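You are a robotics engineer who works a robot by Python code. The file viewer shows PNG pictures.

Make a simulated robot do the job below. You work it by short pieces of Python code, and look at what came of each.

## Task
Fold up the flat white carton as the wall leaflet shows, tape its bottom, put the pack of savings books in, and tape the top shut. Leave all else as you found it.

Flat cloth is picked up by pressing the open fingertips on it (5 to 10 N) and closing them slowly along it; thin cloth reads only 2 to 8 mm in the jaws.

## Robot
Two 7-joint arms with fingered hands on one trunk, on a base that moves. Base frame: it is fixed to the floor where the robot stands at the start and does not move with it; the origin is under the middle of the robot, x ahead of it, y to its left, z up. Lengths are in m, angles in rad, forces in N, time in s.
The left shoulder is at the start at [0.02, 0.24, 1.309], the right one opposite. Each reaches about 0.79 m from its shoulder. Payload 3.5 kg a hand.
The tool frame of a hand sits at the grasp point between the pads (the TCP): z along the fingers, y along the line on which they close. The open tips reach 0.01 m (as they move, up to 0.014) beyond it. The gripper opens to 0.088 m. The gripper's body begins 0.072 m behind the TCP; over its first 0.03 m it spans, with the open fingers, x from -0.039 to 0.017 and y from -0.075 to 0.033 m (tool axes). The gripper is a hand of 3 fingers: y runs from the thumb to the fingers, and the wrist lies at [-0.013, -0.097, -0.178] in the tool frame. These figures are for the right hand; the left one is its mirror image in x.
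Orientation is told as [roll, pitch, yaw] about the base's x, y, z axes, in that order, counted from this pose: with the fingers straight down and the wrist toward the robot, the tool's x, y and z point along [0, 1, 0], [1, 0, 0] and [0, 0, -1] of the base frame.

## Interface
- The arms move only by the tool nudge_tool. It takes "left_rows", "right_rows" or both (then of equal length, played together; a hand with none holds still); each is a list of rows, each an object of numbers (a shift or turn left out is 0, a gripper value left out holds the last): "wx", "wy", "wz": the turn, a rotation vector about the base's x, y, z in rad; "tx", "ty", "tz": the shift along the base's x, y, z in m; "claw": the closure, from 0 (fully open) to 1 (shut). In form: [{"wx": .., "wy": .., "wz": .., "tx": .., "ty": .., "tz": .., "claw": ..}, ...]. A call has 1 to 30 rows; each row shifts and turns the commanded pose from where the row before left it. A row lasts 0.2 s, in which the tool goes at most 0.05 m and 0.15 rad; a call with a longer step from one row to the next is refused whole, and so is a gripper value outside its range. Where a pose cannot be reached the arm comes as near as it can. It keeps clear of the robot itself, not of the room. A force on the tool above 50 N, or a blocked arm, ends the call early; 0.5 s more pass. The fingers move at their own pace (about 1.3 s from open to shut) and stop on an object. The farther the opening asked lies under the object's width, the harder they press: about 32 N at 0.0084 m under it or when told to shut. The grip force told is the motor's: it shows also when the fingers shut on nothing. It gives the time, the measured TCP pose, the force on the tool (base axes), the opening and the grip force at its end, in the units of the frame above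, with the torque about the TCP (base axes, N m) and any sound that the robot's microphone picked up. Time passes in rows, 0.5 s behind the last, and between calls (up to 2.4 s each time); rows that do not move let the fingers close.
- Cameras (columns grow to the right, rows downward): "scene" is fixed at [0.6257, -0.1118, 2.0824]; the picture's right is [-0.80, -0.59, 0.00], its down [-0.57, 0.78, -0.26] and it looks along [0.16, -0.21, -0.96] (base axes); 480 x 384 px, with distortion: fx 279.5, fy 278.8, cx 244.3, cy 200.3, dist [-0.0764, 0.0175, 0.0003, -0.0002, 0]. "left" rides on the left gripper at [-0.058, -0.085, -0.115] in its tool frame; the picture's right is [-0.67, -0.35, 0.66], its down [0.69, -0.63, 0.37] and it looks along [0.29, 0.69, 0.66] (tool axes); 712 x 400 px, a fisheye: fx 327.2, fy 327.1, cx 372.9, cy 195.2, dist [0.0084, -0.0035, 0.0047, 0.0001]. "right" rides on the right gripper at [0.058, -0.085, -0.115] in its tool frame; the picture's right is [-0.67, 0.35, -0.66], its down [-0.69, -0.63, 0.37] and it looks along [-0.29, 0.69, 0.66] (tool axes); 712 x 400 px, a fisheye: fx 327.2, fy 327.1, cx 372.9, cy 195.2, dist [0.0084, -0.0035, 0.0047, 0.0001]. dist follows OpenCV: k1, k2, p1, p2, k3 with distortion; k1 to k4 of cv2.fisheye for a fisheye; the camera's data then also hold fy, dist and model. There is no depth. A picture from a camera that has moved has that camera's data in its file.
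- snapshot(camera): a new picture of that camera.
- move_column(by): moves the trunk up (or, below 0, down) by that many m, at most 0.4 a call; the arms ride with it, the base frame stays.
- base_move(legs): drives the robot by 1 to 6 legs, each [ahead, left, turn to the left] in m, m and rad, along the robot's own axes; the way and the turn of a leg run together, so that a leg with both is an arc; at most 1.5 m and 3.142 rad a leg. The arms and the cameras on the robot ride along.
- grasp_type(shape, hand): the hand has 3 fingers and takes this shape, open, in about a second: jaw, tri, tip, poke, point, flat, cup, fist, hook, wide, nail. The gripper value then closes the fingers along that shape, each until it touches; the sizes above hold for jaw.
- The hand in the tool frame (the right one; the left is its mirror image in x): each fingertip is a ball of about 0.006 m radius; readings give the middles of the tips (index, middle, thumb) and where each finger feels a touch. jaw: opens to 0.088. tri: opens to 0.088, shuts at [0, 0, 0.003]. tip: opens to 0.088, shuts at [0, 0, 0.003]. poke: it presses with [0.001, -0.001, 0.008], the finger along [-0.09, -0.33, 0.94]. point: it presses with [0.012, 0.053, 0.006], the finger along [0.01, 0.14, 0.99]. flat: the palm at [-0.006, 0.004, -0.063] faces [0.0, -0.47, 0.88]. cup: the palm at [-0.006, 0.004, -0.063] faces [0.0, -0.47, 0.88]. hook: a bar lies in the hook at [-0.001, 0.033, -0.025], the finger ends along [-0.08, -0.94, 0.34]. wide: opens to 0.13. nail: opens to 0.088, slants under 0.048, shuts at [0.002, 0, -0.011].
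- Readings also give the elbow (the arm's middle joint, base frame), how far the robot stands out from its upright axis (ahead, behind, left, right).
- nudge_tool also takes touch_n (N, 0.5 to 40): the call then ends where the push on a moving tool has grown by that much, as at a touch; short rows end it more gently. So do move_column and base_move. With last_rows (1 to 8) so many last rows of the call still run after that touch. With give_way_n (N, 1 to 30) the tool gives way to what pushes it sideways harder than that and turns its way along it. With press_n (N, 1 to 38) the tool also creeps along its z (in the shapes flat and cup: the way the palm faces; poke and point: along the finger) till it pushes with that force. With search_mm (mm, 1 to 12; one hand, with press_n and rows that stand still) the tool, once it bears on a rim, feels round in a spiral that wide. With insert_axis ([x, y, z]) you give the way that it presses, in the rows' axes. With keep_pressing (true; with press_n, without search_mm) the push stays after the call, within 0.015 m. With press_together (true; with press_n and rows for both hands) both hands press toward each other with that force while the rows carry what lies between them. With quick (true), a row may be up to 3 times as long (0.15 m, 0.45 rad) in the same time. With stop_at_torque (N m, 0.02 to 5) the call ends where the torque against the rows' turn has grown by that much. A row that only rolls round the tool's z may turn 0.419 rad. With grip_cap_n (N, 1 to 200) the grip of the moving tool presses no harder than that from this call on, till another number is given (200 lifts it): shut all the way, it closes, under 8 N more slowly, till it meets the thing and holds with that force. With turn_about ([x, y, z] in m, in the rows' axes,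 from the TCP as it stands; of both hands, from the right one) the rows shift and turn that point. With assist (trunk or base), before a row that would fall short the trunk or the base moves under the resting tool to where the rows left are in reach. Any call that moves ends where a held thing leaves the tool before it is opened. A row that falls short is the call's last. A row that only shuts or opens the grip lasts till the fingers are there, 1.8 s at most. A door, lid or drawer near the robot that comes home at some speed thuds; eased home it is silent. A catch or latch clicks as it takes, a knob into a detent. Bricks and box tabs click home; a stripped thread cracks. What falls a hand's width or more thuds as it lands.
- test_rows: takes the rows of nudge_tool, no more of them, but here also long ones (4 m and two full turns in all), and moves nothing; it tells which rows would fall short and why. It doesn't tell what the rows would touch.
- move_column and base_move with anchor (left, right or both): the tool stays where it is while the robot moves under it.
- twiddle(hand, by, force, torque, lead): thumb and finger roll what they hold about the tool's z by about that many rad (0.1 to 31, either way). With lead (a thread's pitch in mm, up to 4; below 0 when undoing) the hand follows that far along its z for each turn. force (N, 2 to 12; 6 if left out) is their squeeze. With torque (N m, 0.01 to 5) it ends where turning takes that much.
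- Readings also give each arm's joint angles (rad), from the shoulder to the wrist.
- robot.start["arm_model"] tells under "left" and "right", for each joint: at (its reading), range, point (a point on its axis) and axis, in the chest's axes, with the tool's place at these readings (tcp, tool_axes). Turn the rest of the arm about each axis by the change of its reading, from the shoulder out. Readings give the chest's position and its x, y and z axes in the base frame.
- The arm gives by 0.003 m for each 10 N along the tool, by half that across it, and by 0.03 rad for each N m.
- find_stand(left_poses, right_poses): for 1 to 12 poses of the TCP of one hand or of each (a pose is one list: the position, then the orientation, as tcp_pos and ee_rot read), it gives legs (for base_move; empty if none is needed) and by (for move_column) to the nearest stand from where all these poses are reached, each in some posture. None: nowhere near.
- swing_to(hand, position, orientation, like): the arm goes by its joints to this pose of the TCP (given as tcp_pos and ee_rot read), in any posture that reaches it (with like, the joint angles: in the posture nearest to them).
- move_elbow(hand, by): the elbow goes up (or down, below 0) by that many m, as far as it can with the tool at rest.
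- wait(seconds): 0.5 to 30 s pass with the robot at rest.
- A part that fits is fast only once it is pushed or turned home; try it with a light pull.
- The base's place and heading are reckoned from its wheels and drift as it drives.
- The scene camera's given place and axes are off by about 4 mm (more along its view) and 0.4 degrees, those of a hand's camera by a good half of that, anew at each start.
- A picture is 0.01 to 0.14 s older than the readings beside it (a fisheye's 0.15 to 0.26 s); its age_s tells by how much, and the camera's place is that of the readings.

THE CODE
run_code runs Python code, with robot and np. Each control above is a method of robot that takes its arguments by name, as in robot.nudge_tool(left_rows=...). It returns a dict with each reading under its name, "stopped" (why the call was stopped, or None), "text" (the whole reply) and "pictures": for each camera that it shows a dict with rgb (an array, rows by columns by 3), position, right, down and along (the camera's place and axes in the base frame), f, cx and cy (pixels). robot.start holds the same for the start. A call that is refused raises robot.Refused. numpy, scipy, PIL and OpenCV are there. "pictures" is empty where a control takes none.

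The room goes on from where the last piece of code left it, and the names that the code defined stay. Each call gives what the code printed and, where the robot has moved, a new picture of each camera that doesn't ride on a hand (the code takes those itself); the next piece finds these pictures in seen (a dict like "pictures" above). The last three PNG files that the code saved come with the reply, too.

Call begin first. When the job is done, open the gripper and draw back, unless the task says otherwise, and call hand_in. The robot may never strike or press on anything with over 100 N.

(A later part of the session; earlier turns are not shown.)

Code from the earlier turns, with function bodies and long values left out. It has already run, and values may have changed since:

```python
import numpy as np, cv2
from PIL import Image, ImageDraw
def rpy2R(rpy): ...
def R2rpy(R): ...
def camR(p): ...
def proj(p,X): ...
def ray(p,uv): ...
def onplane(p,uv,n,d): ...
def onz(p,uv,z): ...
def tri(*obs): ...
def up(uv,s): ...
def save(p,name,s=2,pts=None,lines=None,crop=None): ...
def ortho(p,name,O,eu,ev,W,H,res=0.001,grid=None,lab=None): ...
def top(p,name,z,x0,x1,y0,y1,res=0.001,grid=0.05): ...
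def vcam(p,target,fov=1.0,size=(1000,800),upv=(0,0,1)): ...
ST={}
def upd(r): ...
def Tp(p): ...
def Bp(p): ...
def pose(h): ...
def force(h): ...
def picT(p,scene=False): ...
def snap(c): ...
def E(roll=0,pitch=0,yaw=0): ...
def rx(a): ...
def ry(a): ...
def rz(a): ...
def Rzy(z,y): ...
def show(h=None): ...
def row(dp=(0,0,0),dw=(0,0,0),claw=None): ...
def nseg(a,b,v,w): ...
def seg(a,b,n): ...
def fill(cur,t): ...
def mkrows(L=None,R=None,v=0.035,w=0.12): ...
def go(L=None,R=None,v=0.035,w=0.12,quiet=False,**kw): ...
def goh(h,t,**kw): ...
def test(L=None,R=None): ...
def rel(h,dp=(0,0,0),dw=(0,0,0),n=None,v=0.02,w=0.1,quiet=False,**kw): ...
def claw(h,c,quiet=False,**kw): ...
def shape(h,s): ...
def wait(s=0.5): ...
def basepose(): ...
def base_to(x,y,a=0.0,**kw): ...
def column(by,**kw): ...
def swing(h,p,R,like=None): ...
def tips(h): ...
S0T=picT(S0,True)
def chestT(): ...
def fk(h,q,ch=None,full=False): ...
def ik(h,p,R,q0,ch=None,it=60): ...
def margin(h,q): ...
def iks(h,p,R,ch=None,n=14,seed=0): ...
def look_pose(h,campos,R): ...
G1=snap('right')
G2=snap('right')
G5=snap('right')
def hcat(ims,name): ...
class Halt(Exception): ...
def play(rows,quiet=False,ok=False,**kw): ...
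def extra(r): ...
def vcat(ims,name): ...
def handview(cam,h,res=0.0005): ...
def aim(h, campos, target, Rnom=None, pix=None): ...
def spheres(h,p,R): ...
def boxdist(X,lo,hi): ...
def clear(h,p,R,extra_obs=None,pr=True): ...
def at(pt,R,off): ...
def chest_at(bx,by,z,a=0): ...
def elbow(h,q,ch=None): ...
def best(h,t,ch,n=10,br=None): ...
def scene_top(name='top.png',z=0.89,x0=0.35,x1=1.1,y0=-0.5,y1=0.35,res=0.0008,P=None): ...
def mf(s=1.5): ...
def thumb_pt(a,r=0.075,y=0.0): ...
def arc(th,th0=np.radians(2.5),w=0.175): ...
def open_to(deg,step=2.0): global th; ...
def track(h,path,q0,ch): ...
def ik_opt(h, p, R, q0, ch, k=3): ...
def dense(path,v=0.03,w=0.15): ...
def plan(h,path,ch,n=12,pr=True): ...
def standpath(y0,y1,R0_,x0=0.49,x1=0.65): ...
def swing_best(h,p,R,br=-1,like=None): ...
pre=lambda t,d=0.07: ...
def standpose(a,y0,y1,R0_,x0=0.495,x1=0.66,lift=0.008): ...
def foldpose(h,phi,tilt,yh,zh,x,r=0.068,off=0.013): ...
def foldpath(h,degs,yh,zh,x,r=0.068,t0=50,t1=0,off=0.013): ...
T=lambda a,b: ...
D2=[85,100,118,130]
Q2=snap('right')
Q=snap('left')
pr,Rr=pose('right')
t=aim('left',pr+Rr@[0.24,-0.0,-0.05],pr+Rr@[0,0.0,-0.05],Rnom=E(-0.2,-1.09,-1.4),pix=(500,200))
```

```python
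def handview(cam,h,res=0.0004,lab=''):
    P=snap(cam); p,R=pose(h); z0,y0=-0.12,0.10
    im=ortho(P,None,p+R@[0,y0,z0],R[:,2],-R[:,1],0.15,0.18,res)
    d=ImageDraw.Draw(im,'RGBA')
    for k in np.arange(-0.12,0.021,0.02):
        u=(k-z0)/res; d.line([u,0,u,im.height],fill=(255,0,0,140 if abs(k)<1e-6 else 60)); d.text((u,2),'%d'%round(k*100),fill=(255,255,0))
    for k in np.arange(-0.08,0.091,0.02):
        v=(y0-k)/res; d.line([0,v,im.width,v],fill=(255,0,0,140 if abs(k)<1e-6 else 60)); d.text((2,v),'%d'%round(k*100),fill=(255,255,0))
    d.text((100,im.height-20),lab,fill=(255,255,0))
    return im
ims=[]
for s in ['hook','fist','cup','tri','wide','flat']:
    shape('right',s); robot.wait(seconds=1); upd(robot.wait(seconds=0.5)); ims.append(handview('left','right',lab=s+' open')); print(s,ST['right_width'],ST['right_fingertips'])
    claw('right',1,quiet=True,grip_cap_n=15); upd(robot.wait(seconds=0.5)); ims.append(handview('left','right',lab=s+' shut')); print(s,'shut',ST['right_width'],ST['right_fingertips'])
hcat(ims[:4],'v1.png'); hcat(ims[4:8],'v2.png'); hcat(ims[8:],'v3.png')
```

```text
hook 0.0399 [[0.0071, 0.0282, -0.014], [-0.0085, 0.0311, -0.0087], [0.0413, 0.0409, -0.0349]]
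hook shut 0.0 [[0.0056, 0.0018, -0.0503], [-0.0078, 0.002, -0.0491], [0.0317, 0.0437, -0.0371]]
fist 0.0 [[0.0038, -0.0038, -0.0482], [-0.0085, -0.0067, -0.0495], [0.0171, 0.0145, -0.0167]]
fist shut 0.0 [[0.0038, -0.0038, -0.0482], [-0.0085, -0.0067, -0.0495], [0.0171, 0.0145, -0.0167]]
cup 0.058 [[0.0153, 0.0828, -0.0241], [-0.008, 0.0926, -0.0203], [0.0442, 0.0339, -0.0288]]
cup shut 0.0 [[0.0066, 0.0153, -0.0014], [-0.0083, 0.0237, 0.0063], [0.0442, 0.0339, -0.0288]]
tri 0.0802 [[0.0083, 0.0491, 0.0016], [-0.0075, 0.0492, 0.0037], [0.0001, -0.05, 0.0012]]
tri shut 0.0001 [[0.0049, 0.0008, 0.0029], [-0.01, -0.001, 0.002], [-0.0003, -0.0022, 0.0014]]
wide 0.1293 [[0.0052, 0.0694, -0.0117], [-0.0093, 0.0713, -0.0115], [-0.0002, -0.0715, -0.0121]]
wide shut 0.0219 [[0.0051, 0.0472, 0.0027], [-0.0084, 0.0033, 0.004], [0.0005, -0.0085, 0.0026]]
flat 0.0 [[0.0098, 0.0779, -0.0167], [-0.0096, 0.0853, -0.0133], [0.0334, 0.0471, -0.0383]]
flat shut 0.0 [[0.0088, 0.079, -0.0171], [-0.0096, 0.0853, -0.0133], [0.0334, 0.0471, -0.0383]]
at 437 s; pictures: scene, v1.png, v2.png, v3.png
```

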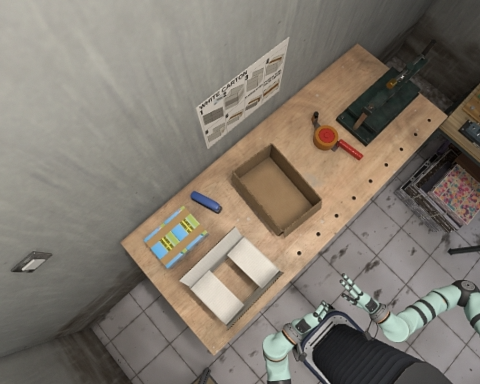

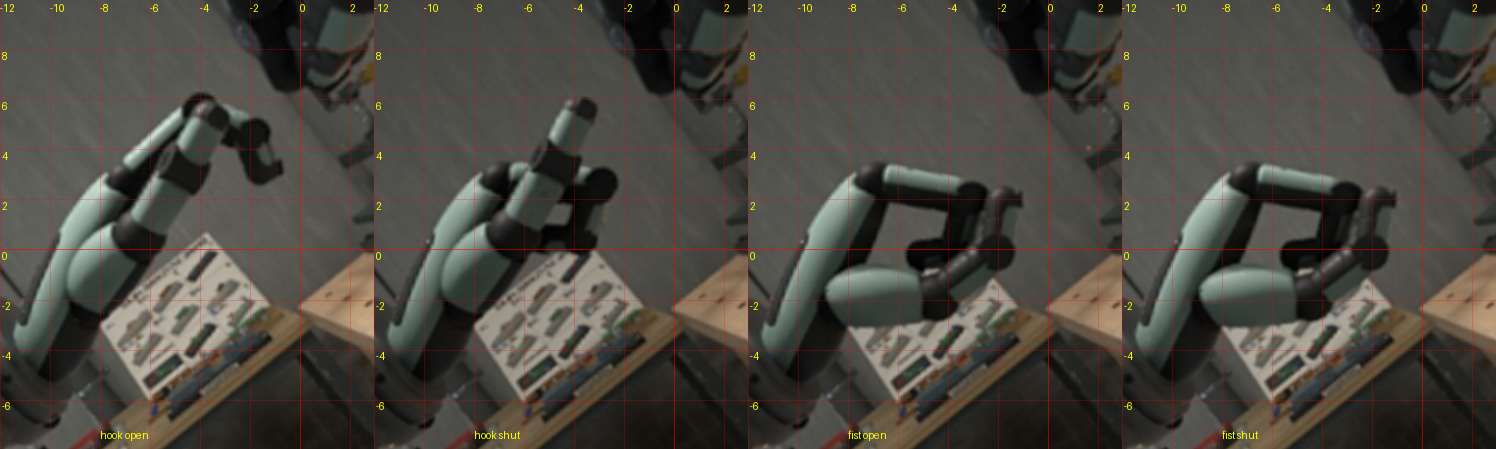

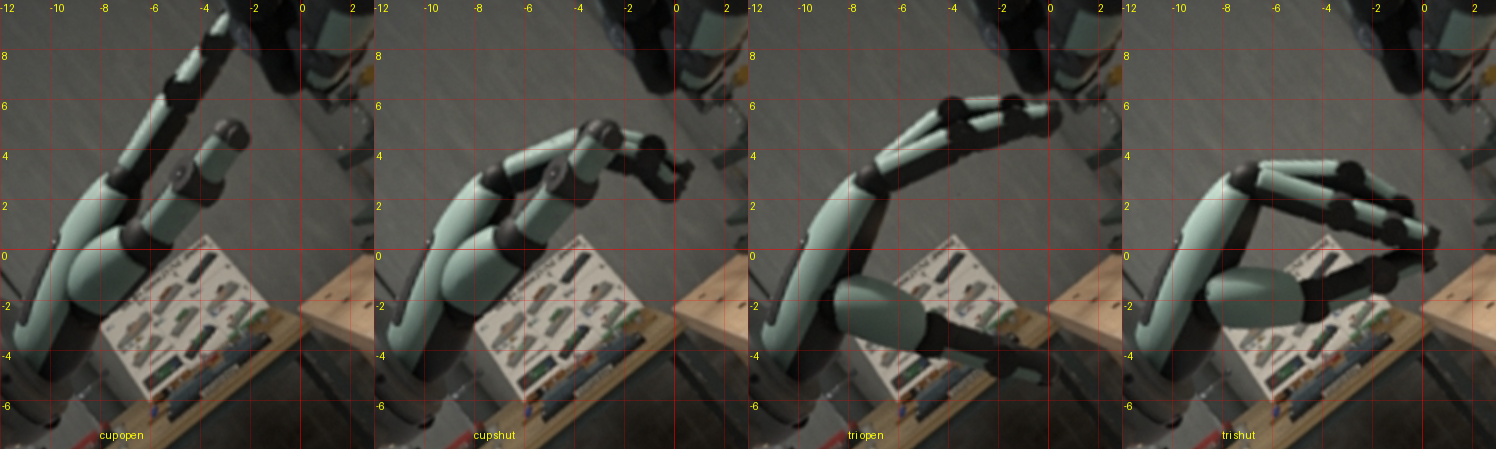

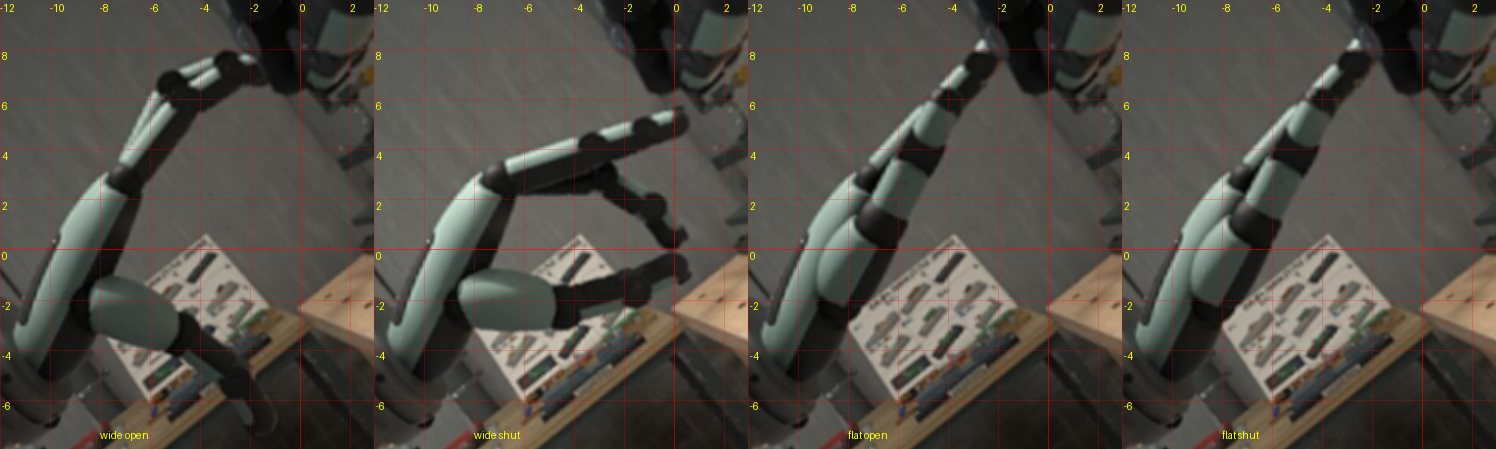

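```python
shape('right','jaw')
swing_best('left',[0.36,0.16,1.15],E(0,-0.7,0))
base_to(-0.02,-0.52,0)
column(1.22-ST['chest position'][2]); show()
t=aim('right',[0.44,-0.66,0.95],[0.72,-0.74,0.90],Rnom=E(0,-0.7,0),pix=(260,200)); print(t[0],R2rpy(t[1])); clear('right',*t); test(R=t)
```

```text
like [ 0.11  0.27  0.03  2.29  0.41 -1.21  0.55]
left p [0.3596 0.1615 1.1496] rpy [ 0.003 -0.703 -0.003] F [-0.8  0.2 -0.6] M [ 0.   -0.01  0.02] w 0.0001 g 7.8 jaw q [ 0.25  1.   -0.43  2.3   0.25 -1.22  1.46]
base (array([-0.0202, -0.5315]), np.float64(-0.01400000000000004)) [0.547, 0.261, 0.558, 0.465]
chest [-0.0307 -0.5312  1.2179] [-0.294, 0.16]
left p [ 0.4603 -0.2759  1.044 ] rpy [-0.001 -0.699 -0.008] F [-0.1 -0.4  0.4] M [0.01 0.03 0.01] w 0.0001 g 8.1 jaw q [ 0.13  0.55 -0.08  2.37  0.37 -1.24  0.88]
right p [ 0.4779 -0.6543  1.0132] rpy [-0.009 -0.899  0.004] F [ 0.3 -0.3  0. ] M [-0.01 -0.   -0.01] w 0.0811 g 0.0 jaw q [ 0.14  0.1  -0.42  2.13 -0.41 -0.9   0.87]
[ 0.5664 -0.748   0.9399] [-0.0909 -0.8369 -0.1495]
clear right [(0.069, 'table', 'thumbbase'), (0.131, 'green', 'knuckle'), (0.232, 'brown', 'cambody')]
TEST 2 every row is in reach
right fingertips at the last pose, as now bent (base frame): [[0.458, -0.846, 0.974], [0.454, -0.86, 0.975], [0.393, -0.829, 0.901]]
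at 446 s; pictures: scene
```

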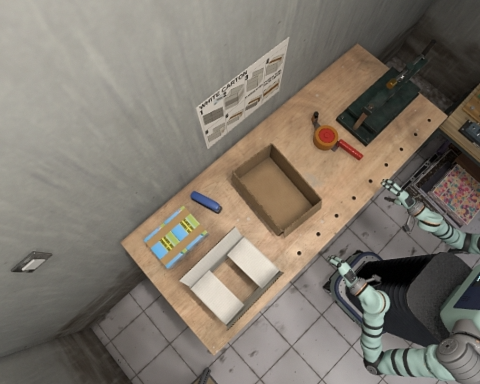

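```python
claw('right',0.5,quiet=True)
go(R=t); G6=snap('right'); save(G6,'right.png')
v=vcam(G6,[0.72,-0.74,0.90],fov=0.7); save(v,'v1.png',1)
t=aim('right',[0.47,-0.56,0.96],[0.72,-0.74,0.90],Rnom=E(0,-0.7,-0.4),pix=(260,200)); print(t[0],R2rpy(t[1])); clear('right',*t); test(R=t)
go(R=t); G7=snap('right')
v2=vcam(G7,[0.74,-0.74,0.90],fov=0.8); save(v2,'v2.png',1)
```

```text
right p [ 0.565  -0.7476  0.9397] rpy [-0.083 -0.841 -0.155] F [-0.   0.6  0.4] M [0.02 0.   0.  ] w 0.0431 g 0.0 jaw q [ 0.31  0.21 -0.3   1.7  -0.59 -0.85  1.2 ]
[ 0.5587 -0.6855  0.9461] [-0.0707 -0.8161 -0.5122]
clear right [(0.068, 'table', 'cambody'), (0.15, 'brown', 'cambody'), (0.178, 'green', 'knuckle')]
TEST 1 every row is in reach
right fingertips at the last pose, as now bent (base frame): [[0.448, -0.785, 0.965], [0.439, -0.795, 0.966], [0.414, -0.763, 0.925]]
right p [ 0.5609 -0.6862  0.9455] rpy [-0.072 -0.817 -0.513] F [-0.7  0.9 -0.1] M [-0.01  0.02 -0.03] w 0.0431 g 0.2 jaw q [ 0.47 -0.05 -0.4   1.49 -0.81 -1.39  1.57]
at 453 s; pictures: scene, right.png, v1.png, v2.png
```

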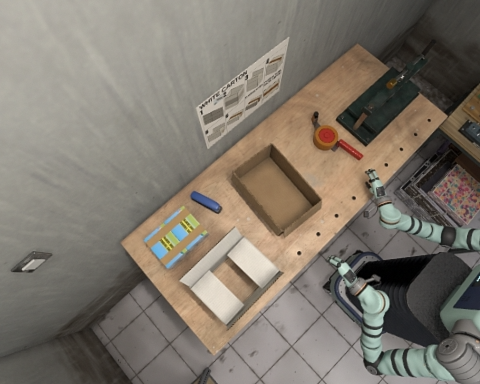

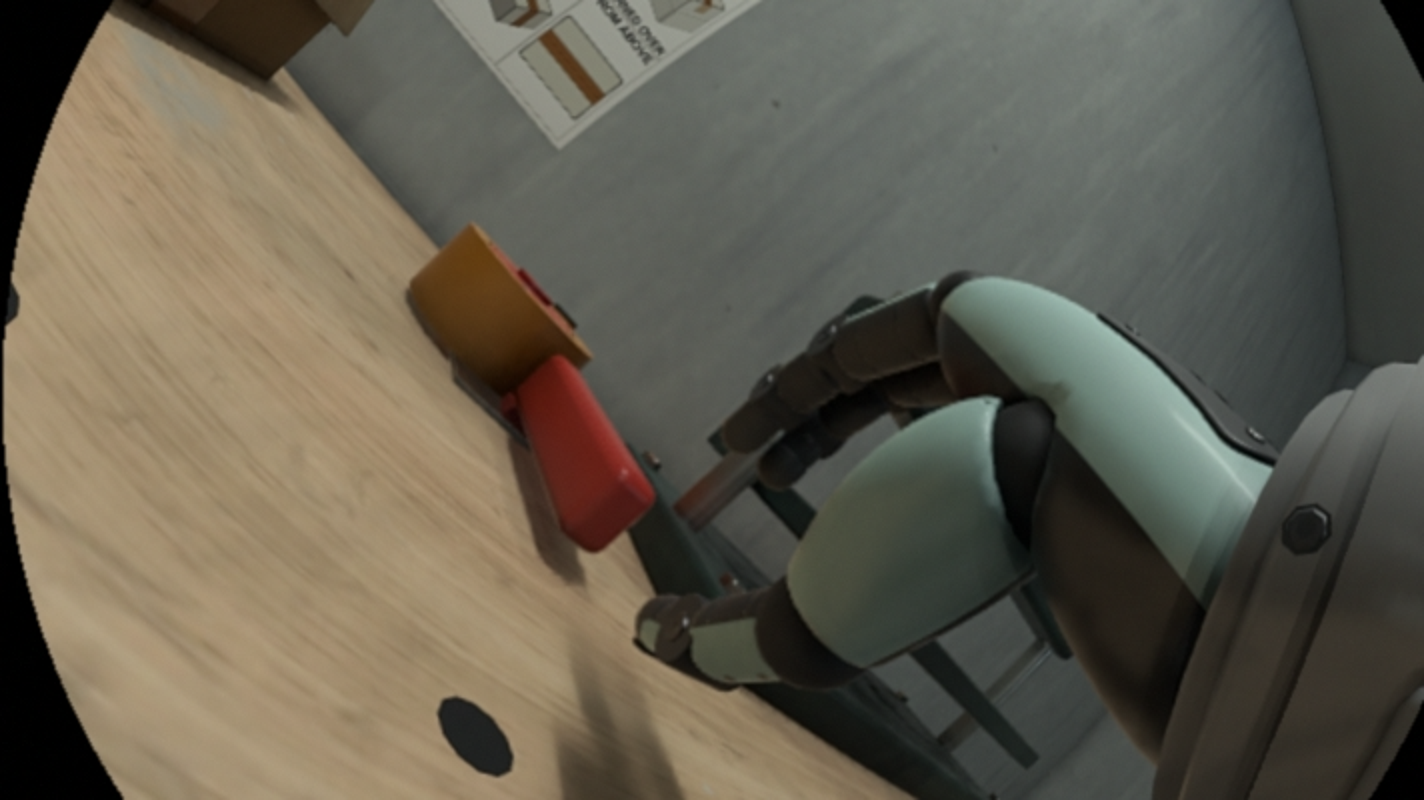

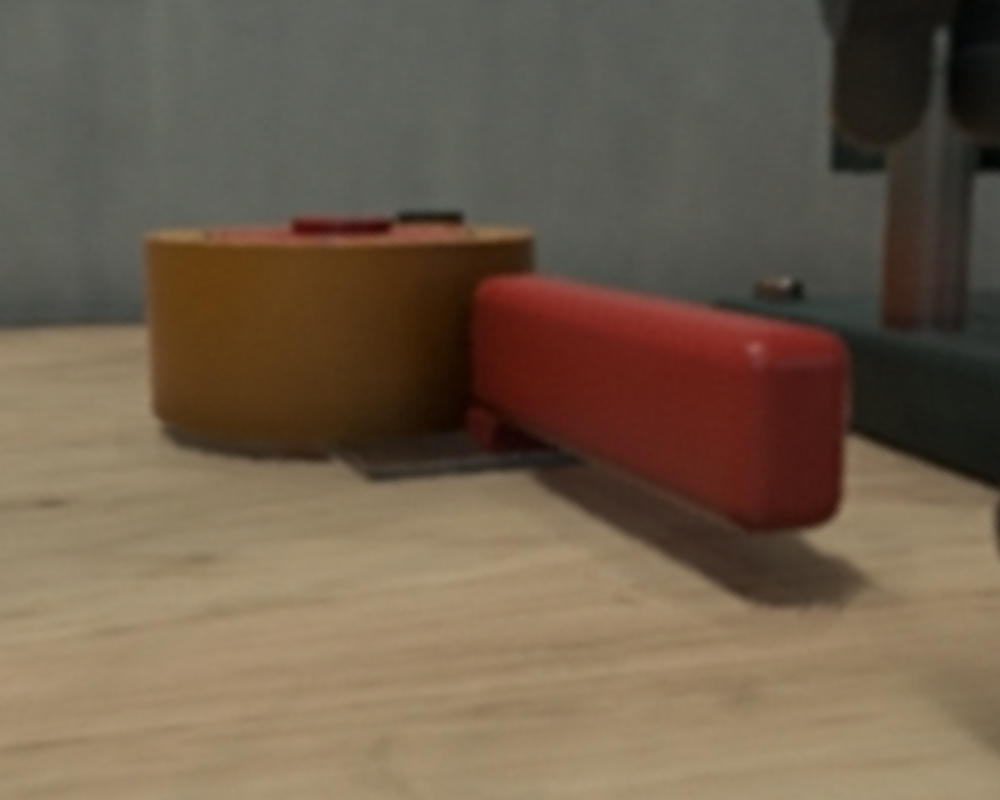

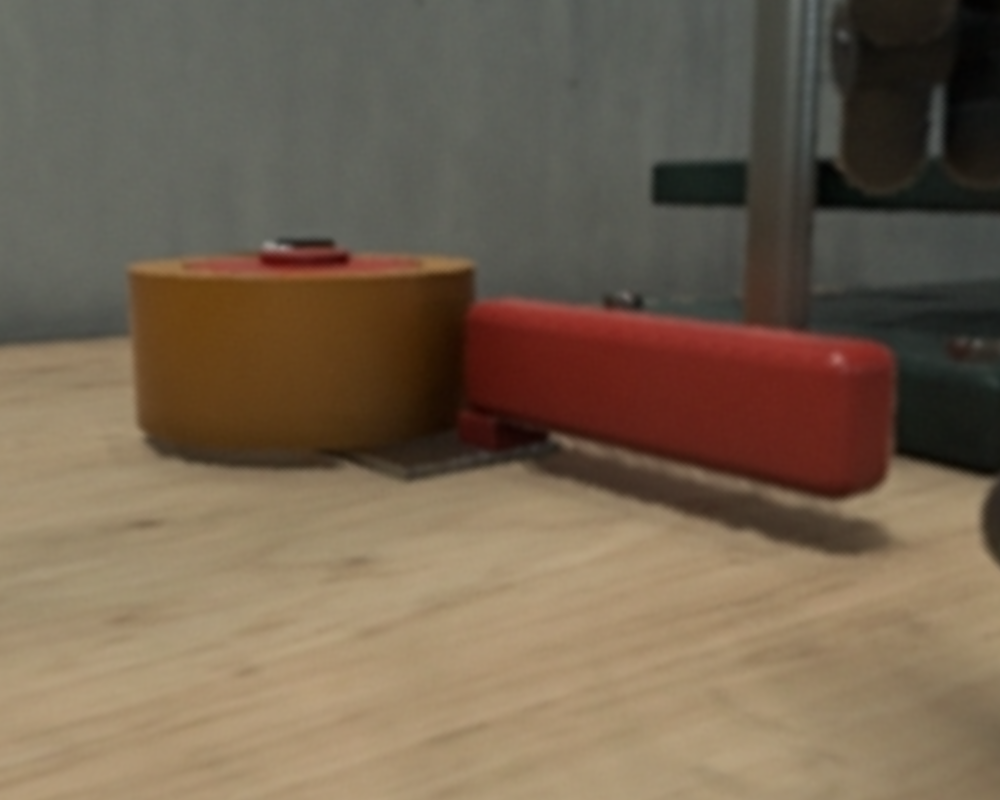

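```python
print('end top',tri((v,(800,335)),(v2,(862,347))),'end bot',tri((v,(795,527)),(v2,(857,492))))
print('front top',tri((v,(515,277)),(v2,(497,302))))
print('plate corner',tri((v,(372,478)),(v2,(408,477))))
print('hub',tri((v,(342,220)),(v2,(305,252))),'roller',tri((v,(431,214)),(v2,(306,240))))
ims=[top(P_,None,0.924,0.62,0.8,-0.79,-0.69,res=0.0003,grid=0.01) for P_ in(G1,G2,G5)]
hcat(ims,'v1.png')
```

```text
end top (array([ 0.6404, -0.7685,  0.9233]), array([0.0009, 0.0009])) end bot (array([ 0.6392, -0.7683,  0.891 ]), array([0.0007, 0.0007]))
front top (array([ 0.768 , -0.7577,  0.9233]), array([0.0007, 0.0007]))
plate corner (array([ 0.7537, -0.718 ,  0.8774]), array([0.0007, 0.0007]))
hub (array([ 0.8337, -0.7253,  0.9358]), array([0.001, 0.001])) roller (array([ 0.9473, -0.7782,  0.9335]), array([0.0011, 0.0011]))
at 453 s; pictures: v1.png
```

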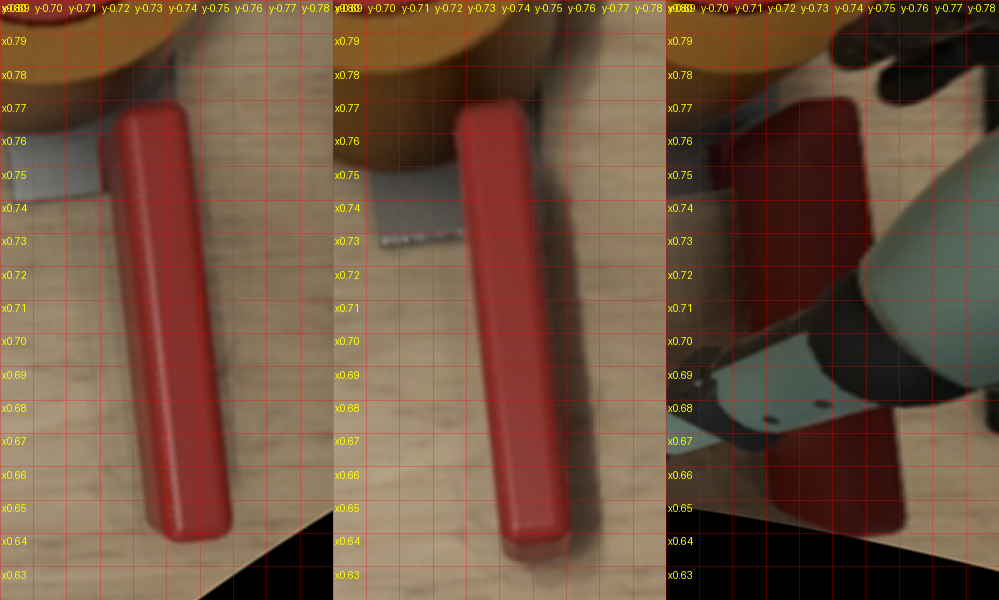

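```python
GUN_HOME=dict(rear=[0.639,-0.749],front=[0.769,-0.735],scene=S0T)
ga=np.radians(5.1)
Rg=rz(ga)@ry(-0.6)@E(0,0,np.pi/2)
pg=np.array([0.656,-0.767,0.907])
base_to(0.04,-0.55,0)
G8=snap('right'); 
path=[(pg-Rg[:,2]*0.08,Rg),(pg,Rg),(pg-0.27*np.array([np.cos(ga),np.sin(ga),0]),Rg)]
for t in path: clear('right',*t)
plan('right',path,None); test(R=[([0.58,-0.72,1.02],None)]+path)
```

```text
base (array([ 0.0317, -0.5485]), np.float64(0.001999999999999974)) [0.618, 0.25, 0.463, 0.303]
clear right [(0.064, 'green', 'flange'), (0.13, 'table', 'thumbbase'), (0.252, 'brown', 'knuckle')]
clear right [(0.019, 'green', 'flange'), (0.064, 'table', 'thumbbase'), (0.243, 'brown', 'knuckle')]
clear right [(0.147, 'table', 'thumbbase'), (0.288, 'green', 'flange'), (0.377, 'brown', 'knuckle')]
right 0.26 [ 0.71  0.81 -0.39  1.52  1.81 -1.31 -1.1 ] -> [-0.09  1.04 -0.19  2.25  1.59 -1.01 -1.09] elb [ 0.27 -0.97  1.07] [ 0.06 -1.05  1.06]
right 0.25 [ 1.33  1.18 -1.52  1.54 -0.97  0.56  1.25] -> [-0.01  1.24 -0.36  2.26 -1.98  0.75  1.66] elb [ 0.3  -1.01  1.23] [ 0.08 -1.07  1.11]
right 0.25 [ 1.03  1.12 -1.06  1.53 -1.43  0.79  1.4 ] -> [-0.01  1.25 -0.37  2.26 -1.98  0.74  1.67] elb [ 0.28 -1.01  1.17] [ 0.09 -1.07  1.11]
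TEST 11 every row is in reach
right fingertips at the last pose, as now bent (base frame): [[0.239, -0.82, 0.903], [0.25, -0.821, 0.911], [0.237, -0.876, 0.907]]
at 455 s; pictures: scene
```

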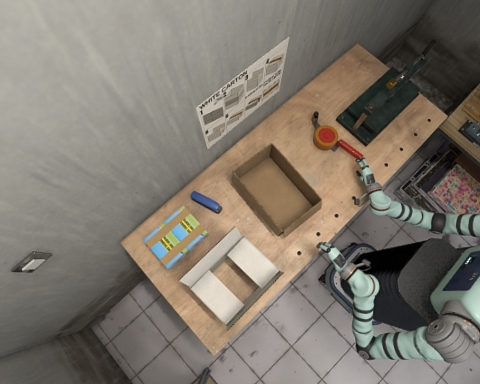

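```python
go(R=[([0.58,-0.72,1.02],None),path[0]])
G9=snap('right')
def gunwire(O,Rg_):
    # O roller centre, Rg_ columns a,b,c
    L=[]; W=lambda a,b,c:O+Rg_@[a,b,c]
    for c in(-0.017,0.017):
        cs=[W(-0.1653,0.023,c),W(-0.1653,0.044,c),W(-0.296,0.044,c),W(-0.296,0.023,c)]
        L+=[(cs[i],cs[(i+1)%4]) for i in range(4)]
    for a in(-0.1653,-0.296):
        for b in(0.023,0.044): L.append((W(a,b,-0.017),W(a,b,0.017)))
    for (a0,b0,r,hw) in[(-0.1057,0.0605,0.055,0.024),(0,0,0.012,0.027)]:
        for c in(-hw,hw):
            th=np.linspace(0,2*np.pi,17); cs=[W(a0+r*np.cos(t),b0+r*np.sin(t),c) for t in th]
            L+=[(cs[i],cs[i+1]) for i in range(16)]
    L.append((W(-0.0116,0.0234,-0.026),W(-0.0116,0.0234,0.026)))
    return L
Rgun=rz(ga); Ogun=np.array([0.639,-0.7685,0.908])-Rgun@[-0.296,0.0335,0]
save(G9,'right.png',lines=gunwire(Ogun,Rgun),pts=[pg])
```

```text
right p [ 0.611  -0.7725  0.9752] rpy [-0.598 -0.005  1.664] F [-0.7  0.4 -0.1] M [-0.    0.01  0.  ] w 0.0432 g 0.0 jaw q [ 1.86  1.03 -2.37  1.52  0.42  0.49  0.23]
at 460 s; pictures: scene, right.png
```

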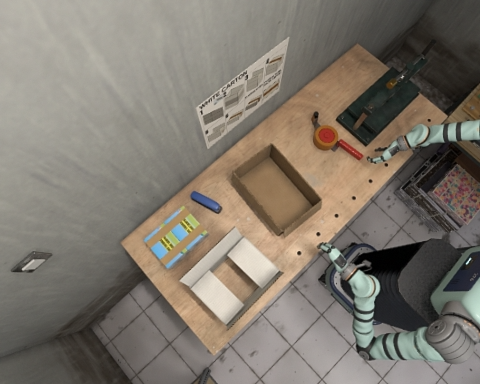

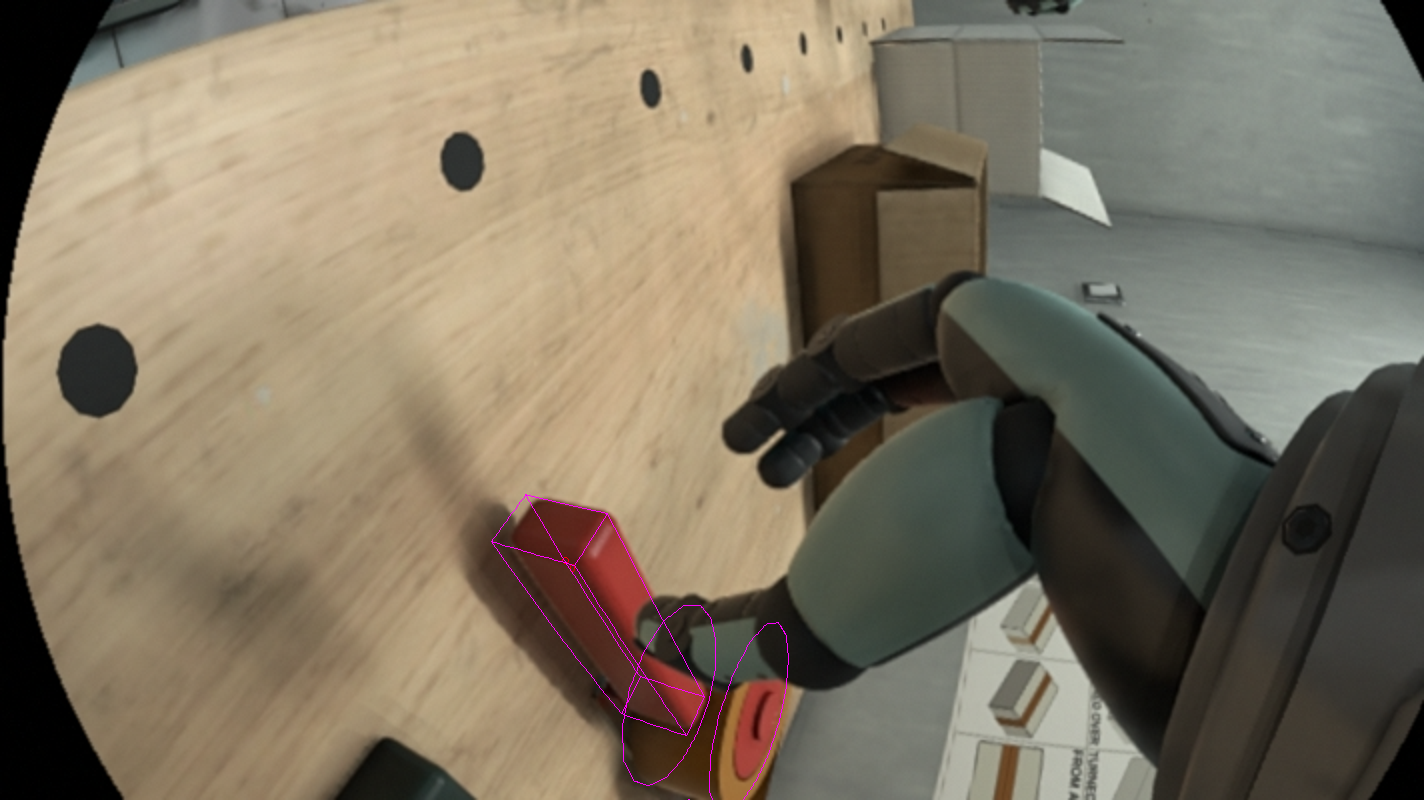

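```python
pg=np.array([0.658,-0.765,0.909])
go(R=(pg,Rg),v=0.015,touch_n=4)
claw('right',1,grip_cap_n=25); print(ST['right_fingertips'])
d=np.array([np.cos(ga),np.sin(ga),0])
go(R=(pg-0.12*d,Rg),v=0.015); print(mf(1))
go(R=(pg-0.25*d,Rg),v=0.015); print(Tp(ST['right_elbow']))
S=scene_top(z=0.924,x0=0.3,x1=1.0,y0=-1.05,y1=-0.45,res=0.0007)
```

```text
right p [ 0.6569 -0.7642  0.9079] rpy [-0.602  0.002  1.656] F [0.2 0.2 0.6] M [-0.04 -0.05  0.  ] w 0.0432 g 0.0 jaw q [ 1.61  0.83 -2.25  1.16  0.36  0.58  0.24]
   >> left_mean force: [-0.12, 0.05, -0.03] | right_mean force: [0.1, 0.16, 0.11] | right_touch: [[0.0027, 0.0086, 0.0036], [-0.0099, 0.0107, 0.0027], [-0.0005, -0.0121, 0.0009]]
right p [ 0.6572 -0.7645  0.9079] rpy [-0.6    0.003  1.656] F [-1.2 -0.   0.9] M [-0.03  0.04  0.02] w 0.0136 g 25.3 jaw q [ 1.61  0.83 -2.25  1.16  0.35  0.58  0.24]
[[0.0029, 0.0129, 0.003], [-0.0105, 0.0134, 0.0031], [-0.001, -0.0156, 0.0021]]
   >> right_touch: [[0.0037, 0.0086, 0.0033], [-0.0098, 0.0093, 0.0029], [-0.0014, -0.0128, 0.0029]]
right p [ 0.5371 -0.7759  0.9065] rpy [-0.601  0.005  1.663] F [-1.  -0.7  0.5] M [-0.    0.01 -0.05] w 0.0127 g 24.6 jaw q [ 1.56  1.2  -2.1   1.76  0.41  0.2   0.11]
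(array([-0.0375, -0.2406,  0.2   ]), array([-0.6967, -0.3606, -0.28  ]))
   >> right_touch: [[0.0034, 0.0089, 0.003], [-0.0104, 0.0102, 0.0034], [-0.0019, -0.0122, 0.0026]]
right p [ 0.4094 -0.7861  0.9132] rpy [-0.596  0.001  1.657] F [-0.2 -0.8 -1.7] M [-0.02 -0.01 -0.02] w 0.0124 g 24.7 jaw q [ 1.25  1.54 -1.87  2.24  0.37 -0.06  0.03]
[ 0.1988 -1.0647  1.2568]
at 471 s; pictures: scene, top.png
```

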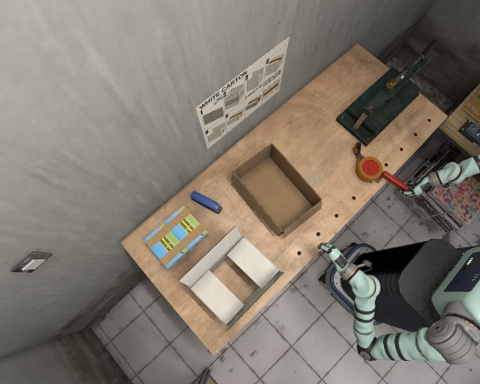

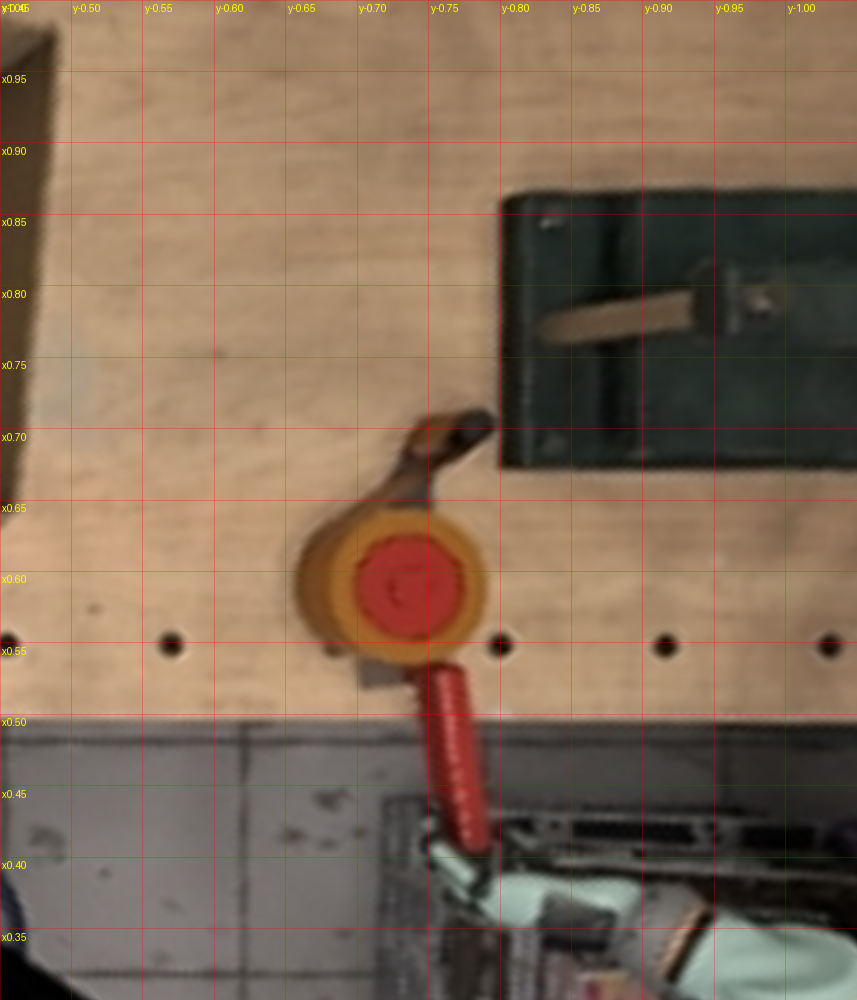

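```python
p,R=pose('right'); go(R=([p[0]-0.025*d[0],p[1]-0.025*d[1],0.908],Rg),v=0.01,quiet=True)
claw('right',0.3,quiet=True)
go(R=(pose('right')[0]-Rg[:,2]*0.06,None),quiet=True)
base_to(-0.04,-0.55,0)
G10=snap('right')
Ogun=Ogun-0.267*d
save(G10,'right.png',lines=gunwire(Ogun,Rgun))
S=snap('scene'); save(S,'v1.png',5,crop=(320,110,440,230))
```

```text
base (array([-0.0374, -0.5496]), np.float64(-0.0030000000000000304)) [0.494, 0.26, 0.462, 0.6]
at 476 s; pictures: scene, right.png, v1.png
```

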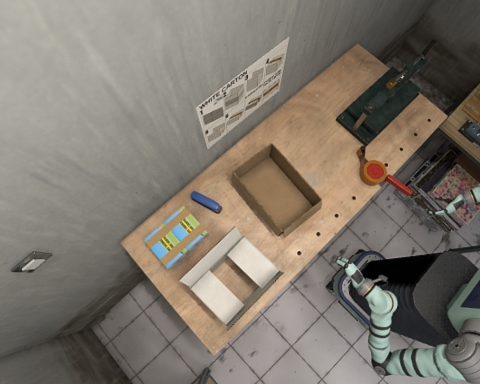

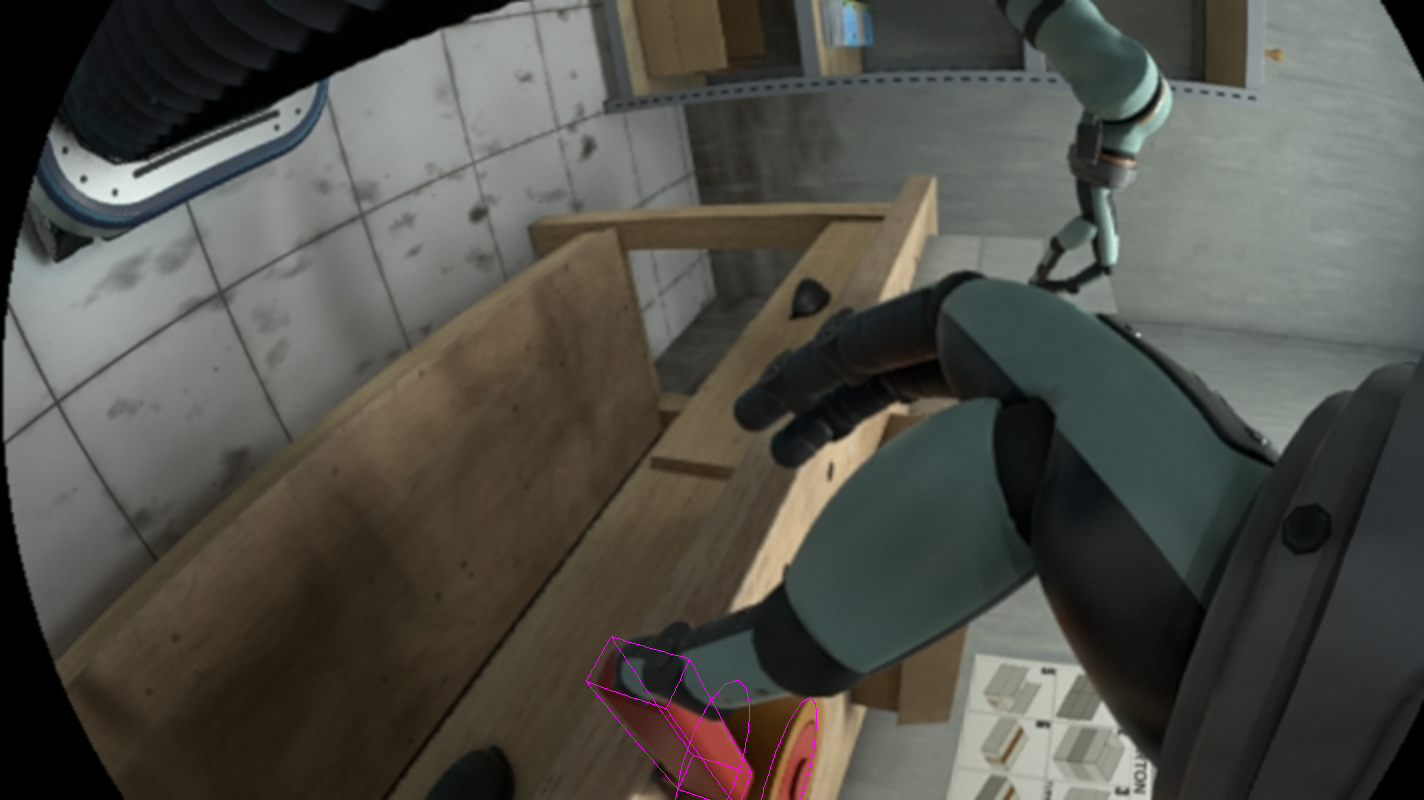

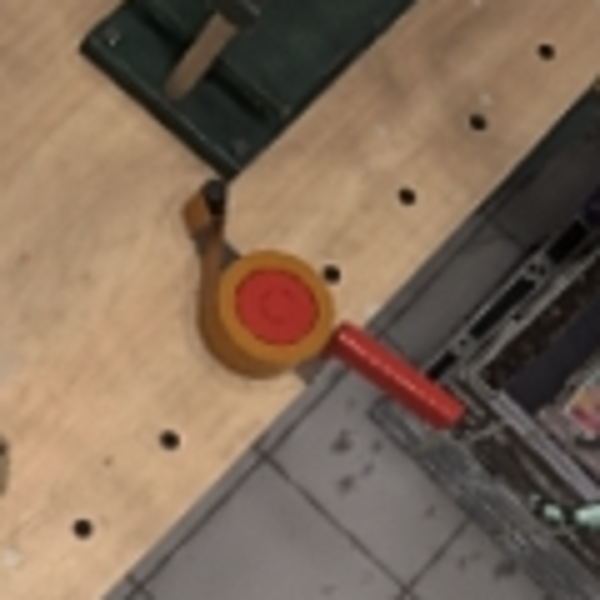

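```python
claw('right',0.2,quiet=True)
Rgr=rz(ga)@E(0,0,np.pi/2)
hc=Ogun+Rgun@[-0.212,0.0335,0]; print(hc)
tg=at(hc,Rgr,[0,0.004,-0.042]); tup=(tg[0]+[0,0,0.11],Rgr)
clear('right',*tg); plan('right',[tup,tg],None); test(R=[(pose('right')[0]+[0,0,0.03],None),tup,tg])
go(R=[(pose('right')[0]+[0,0,0.03],None),tup])
G11=snap('right'); save(G11,'right.png',lines=gunwire(Ogun,Rgun))
```

```text
[ 0.4567 -0.7848  0.908 ]
clear right [(0.046, 'table', 'thumbbase'), (0.123, 'green', 'wrist'), (0.306, 'brown', 'knuckle')]
right 1.07 [ 1.16  1.12 -1.16  1.44 -1.4   1.39  1.46] -> [ 1.02  0.97 -1.2   1.26 -1.41  1.25  1.34] elb [ 0.22 -1.01  1.2 ] [ 0.23 -0.99  1.14]
right 0.7 [ 1.6   1.14 -1.87  1.44 -0.83  1.1   1.28] -> [ 1.05  0.97 -1.25  1.26 -1.36  1.23  1.33] elb [ 0.24 -0.99  1.28] [ 0.23 -0.99  1.15]
right 0.59 [ 0.83  0.86 -0.48  1.42  2.27 -1.89 -0.55] -> [ 0.7   0.7  -0.46  1.24  2.05 -1.77 -0.81] elb [ 0.21 -0.98  1.1 ] [ 0.2  -0.95  1.05]
TEST 4 every row is in reach
right fingertips at the last pose, as now bent (base frame): [[0.306, -0.815, 0.862], [0.32, -0.816, 0.862], [0.303, -0.898, 0.863]]
right p [ 0.4575 -0.7883  0.9767] rpy [0.002 0.    1.657] F [-0.3 -0.9  0.1] M [ 0.01 -0.02  0.03] w 0.0724 g 0.0 jaw q [ 0.99  1.04 -0.85  1.44  2.4  -1.58 -0.74]
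at 482 s; pictures: scene, right.png
```

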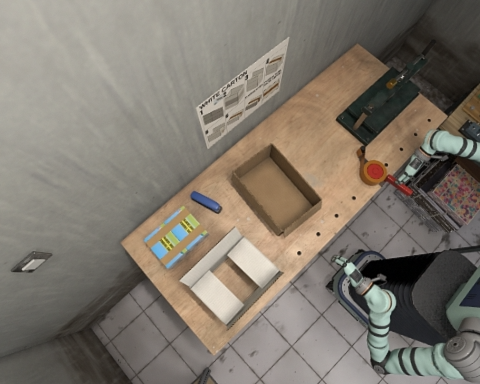

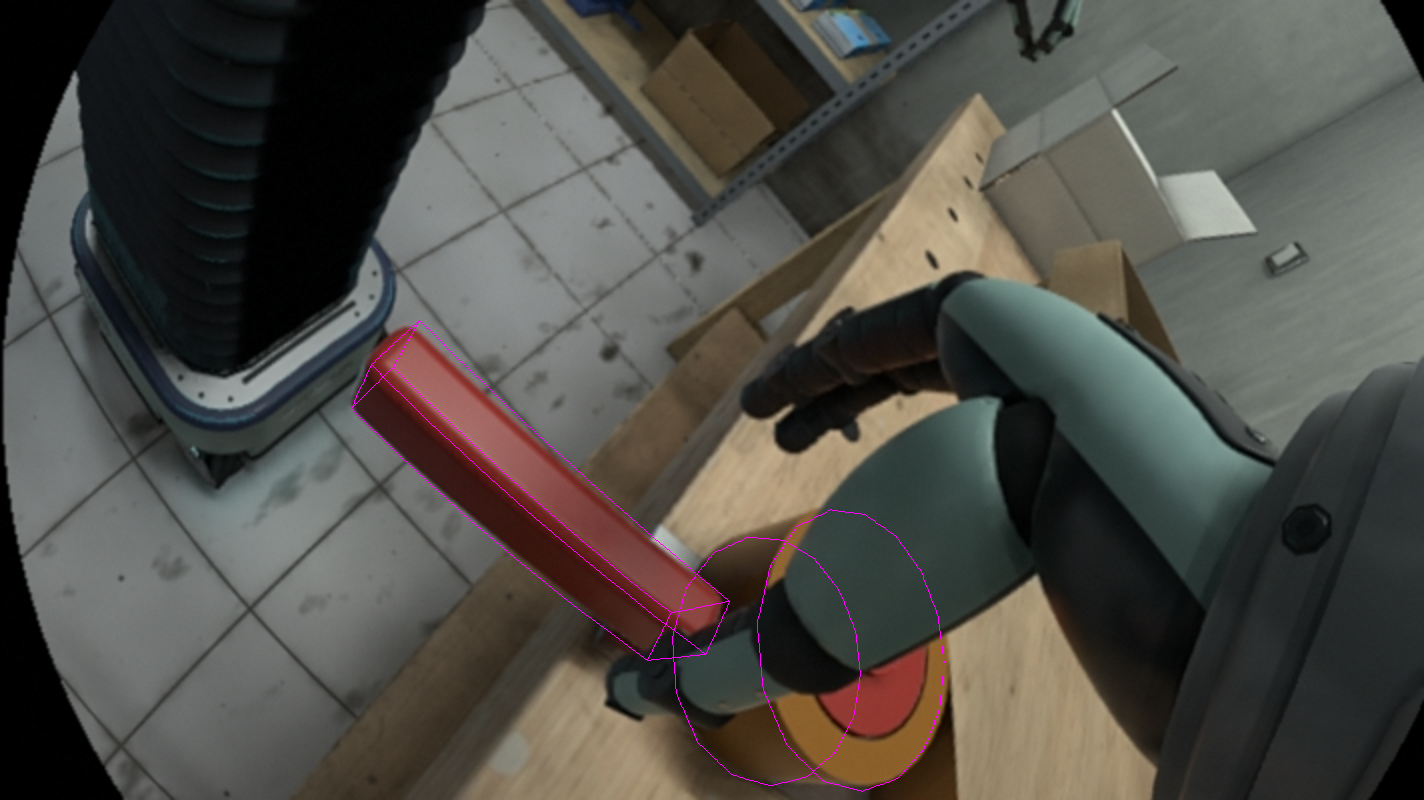

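```python
go(R=(tg[0]+[0,0,0.02],Rgr),v=0.015,touch_n=2,quiet=True)
go(R=(tg[0]+[0,0,0.002],Rgr),v=0.003,touch_n=1.5)
G12=snap('right')
r=claw('right',1,grip_cap_n=200); print(ST['right_fingertips'])
G13=snap('right'); save(G13,'right.png',lines=gunwire(Ogun,Rgun))
```

```text
right p [ 0.4568 -0.7894  0.8688] rpy [ 0.003 -0.002  1.667] F [0.2 0.5 0.1] M [ 0.02  0.01 -0.01] w 0.0724 g 0.1 jaw q [ 0.85  0.89 -0.85  1.27  2.25 -1.48 -0.96]
   >> left_mean force: [-0.08, -0.04, -0.14] | right_mean force: [0.05, 0.16, 0.01]
right p [ 0.4553 -0.7902  0.8666] rpy [ 0.003 -0.002  1.667] F [-0.  -0.4  0. ] M [-0.02 -0.05 -0.01] w 0.0 g 28.6 jaw q [ 0.84  0.89 -0.85  1.27  2.25 -1.48 -0.96]
[[0.0045, 0.0097, 0.0026], [-0.0091, 0.0021, 0.003], [-0.0003, -0.0037, 0.0018]]
at 491 s; pictures: scene, right.png
```

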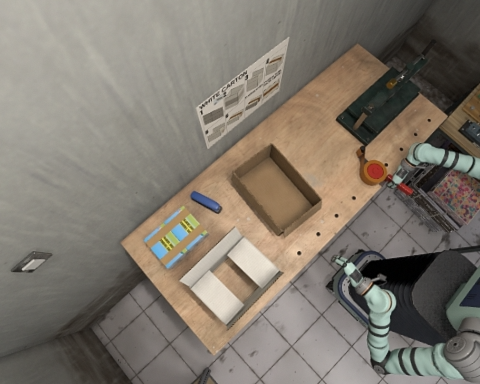

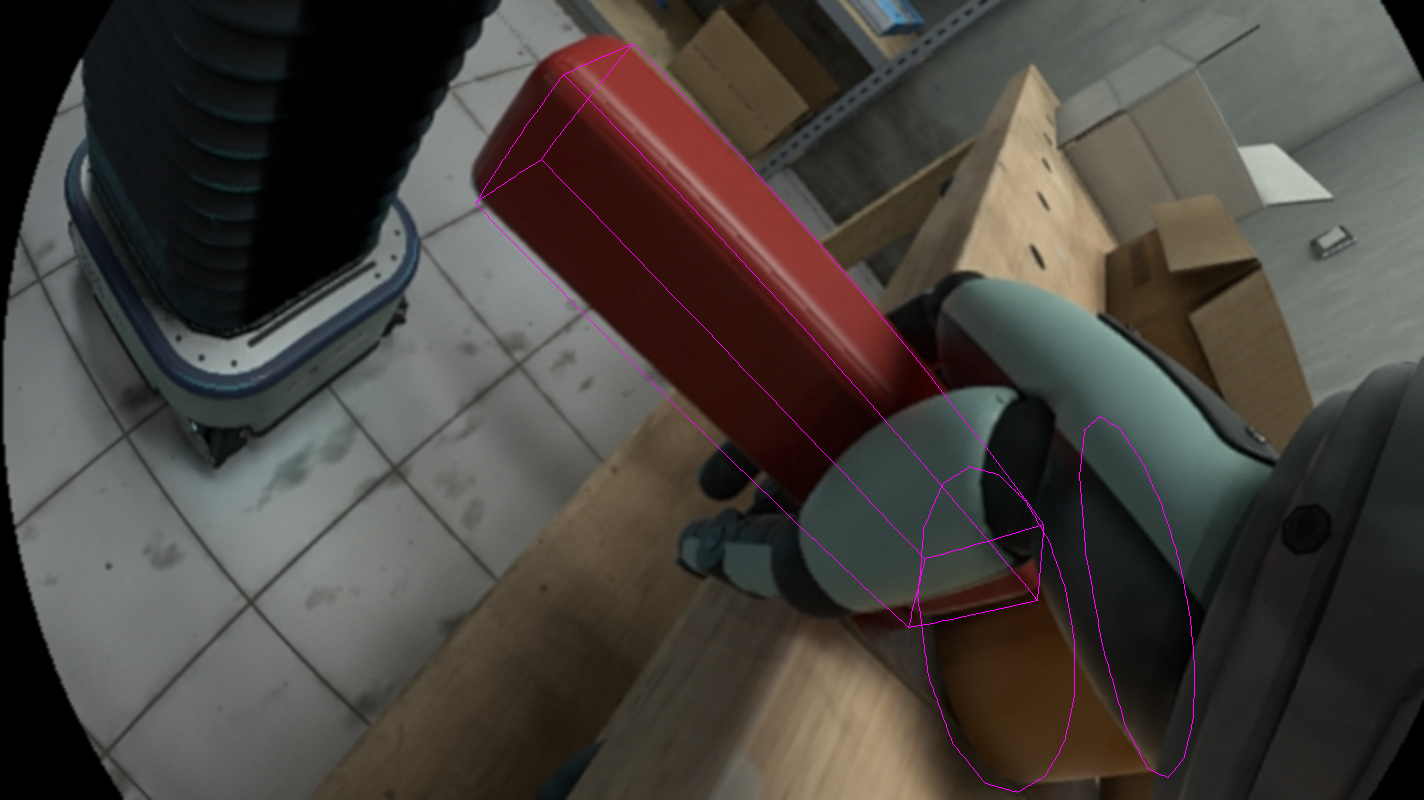

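```python
r=shape('right','fist'); show('right'); print(ST['right_fingertips'])
wait(1); show('right')
G13=snap('right'); save(G13,'right.png',lines=gunwire(Ogun,Rgun))
pr,Rr=pose('right')
t=aim('left',[0.22,-0.68,0.97],hc,Rnom=E(0,-0.8,-0.6),pix=(500,200)); print(t[0],R2rpy(t[1])); test(L=t)
```

```text
>> right_touch: [[0.0051, -0.0043, -0.0342], [-0.008, -0.0097, -0.0346], [0.022, -0.0099, -0.0372]]
right p [ 0.455  -0.7904  0.8649] rpy [ 0.004 -0.007  1.665] F [ 0.5  0.6 -3.4] M [0.15 0.33 0.06] w 0.0 g 0.1 fist q [ 0.84  0.89 -0.85  1.27  2.25 -1.47 -0.96]
[[0.0054, -0.0048, -0.0302], [-0.0094, -0.0041, -0.033], [0.0239, 0.0099, -0.0134]]
   >> left_mean force: [-0.08, 0.03, 0.04] | right_mean force: [0.45, 0.12, -4.17] | right_touch: [[0.0028, -0.0075, -0.0373], [-0.0092, -0.0104, -0.0378], [0.0115, -0.0191, -0.0444]]
right p [ 0.4561 -0.7894  0.8665] rpy [ 0.006 -0.009  1.665] F [-0.5  0.3 -3.9] M [ 0.16  0.4  -0.05] w 0.0 g 0.1 fist q [ 0.84  0.89 -0.85  1.26  2.25 -1.48 -0.96]
[ 0.3733 -0.6887  0.9545] [ 0.0543 -0.8094 -0.488 ]
TEST 4 every row is in reach
left fingertips at the last pose, as now bent (base frame): [[0.246, -0.751, 0.955], [0.254, -0.737, 0.953], [0.247, -0.742, 0.953]]
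at 494 s; pictures: scene, right.png
```

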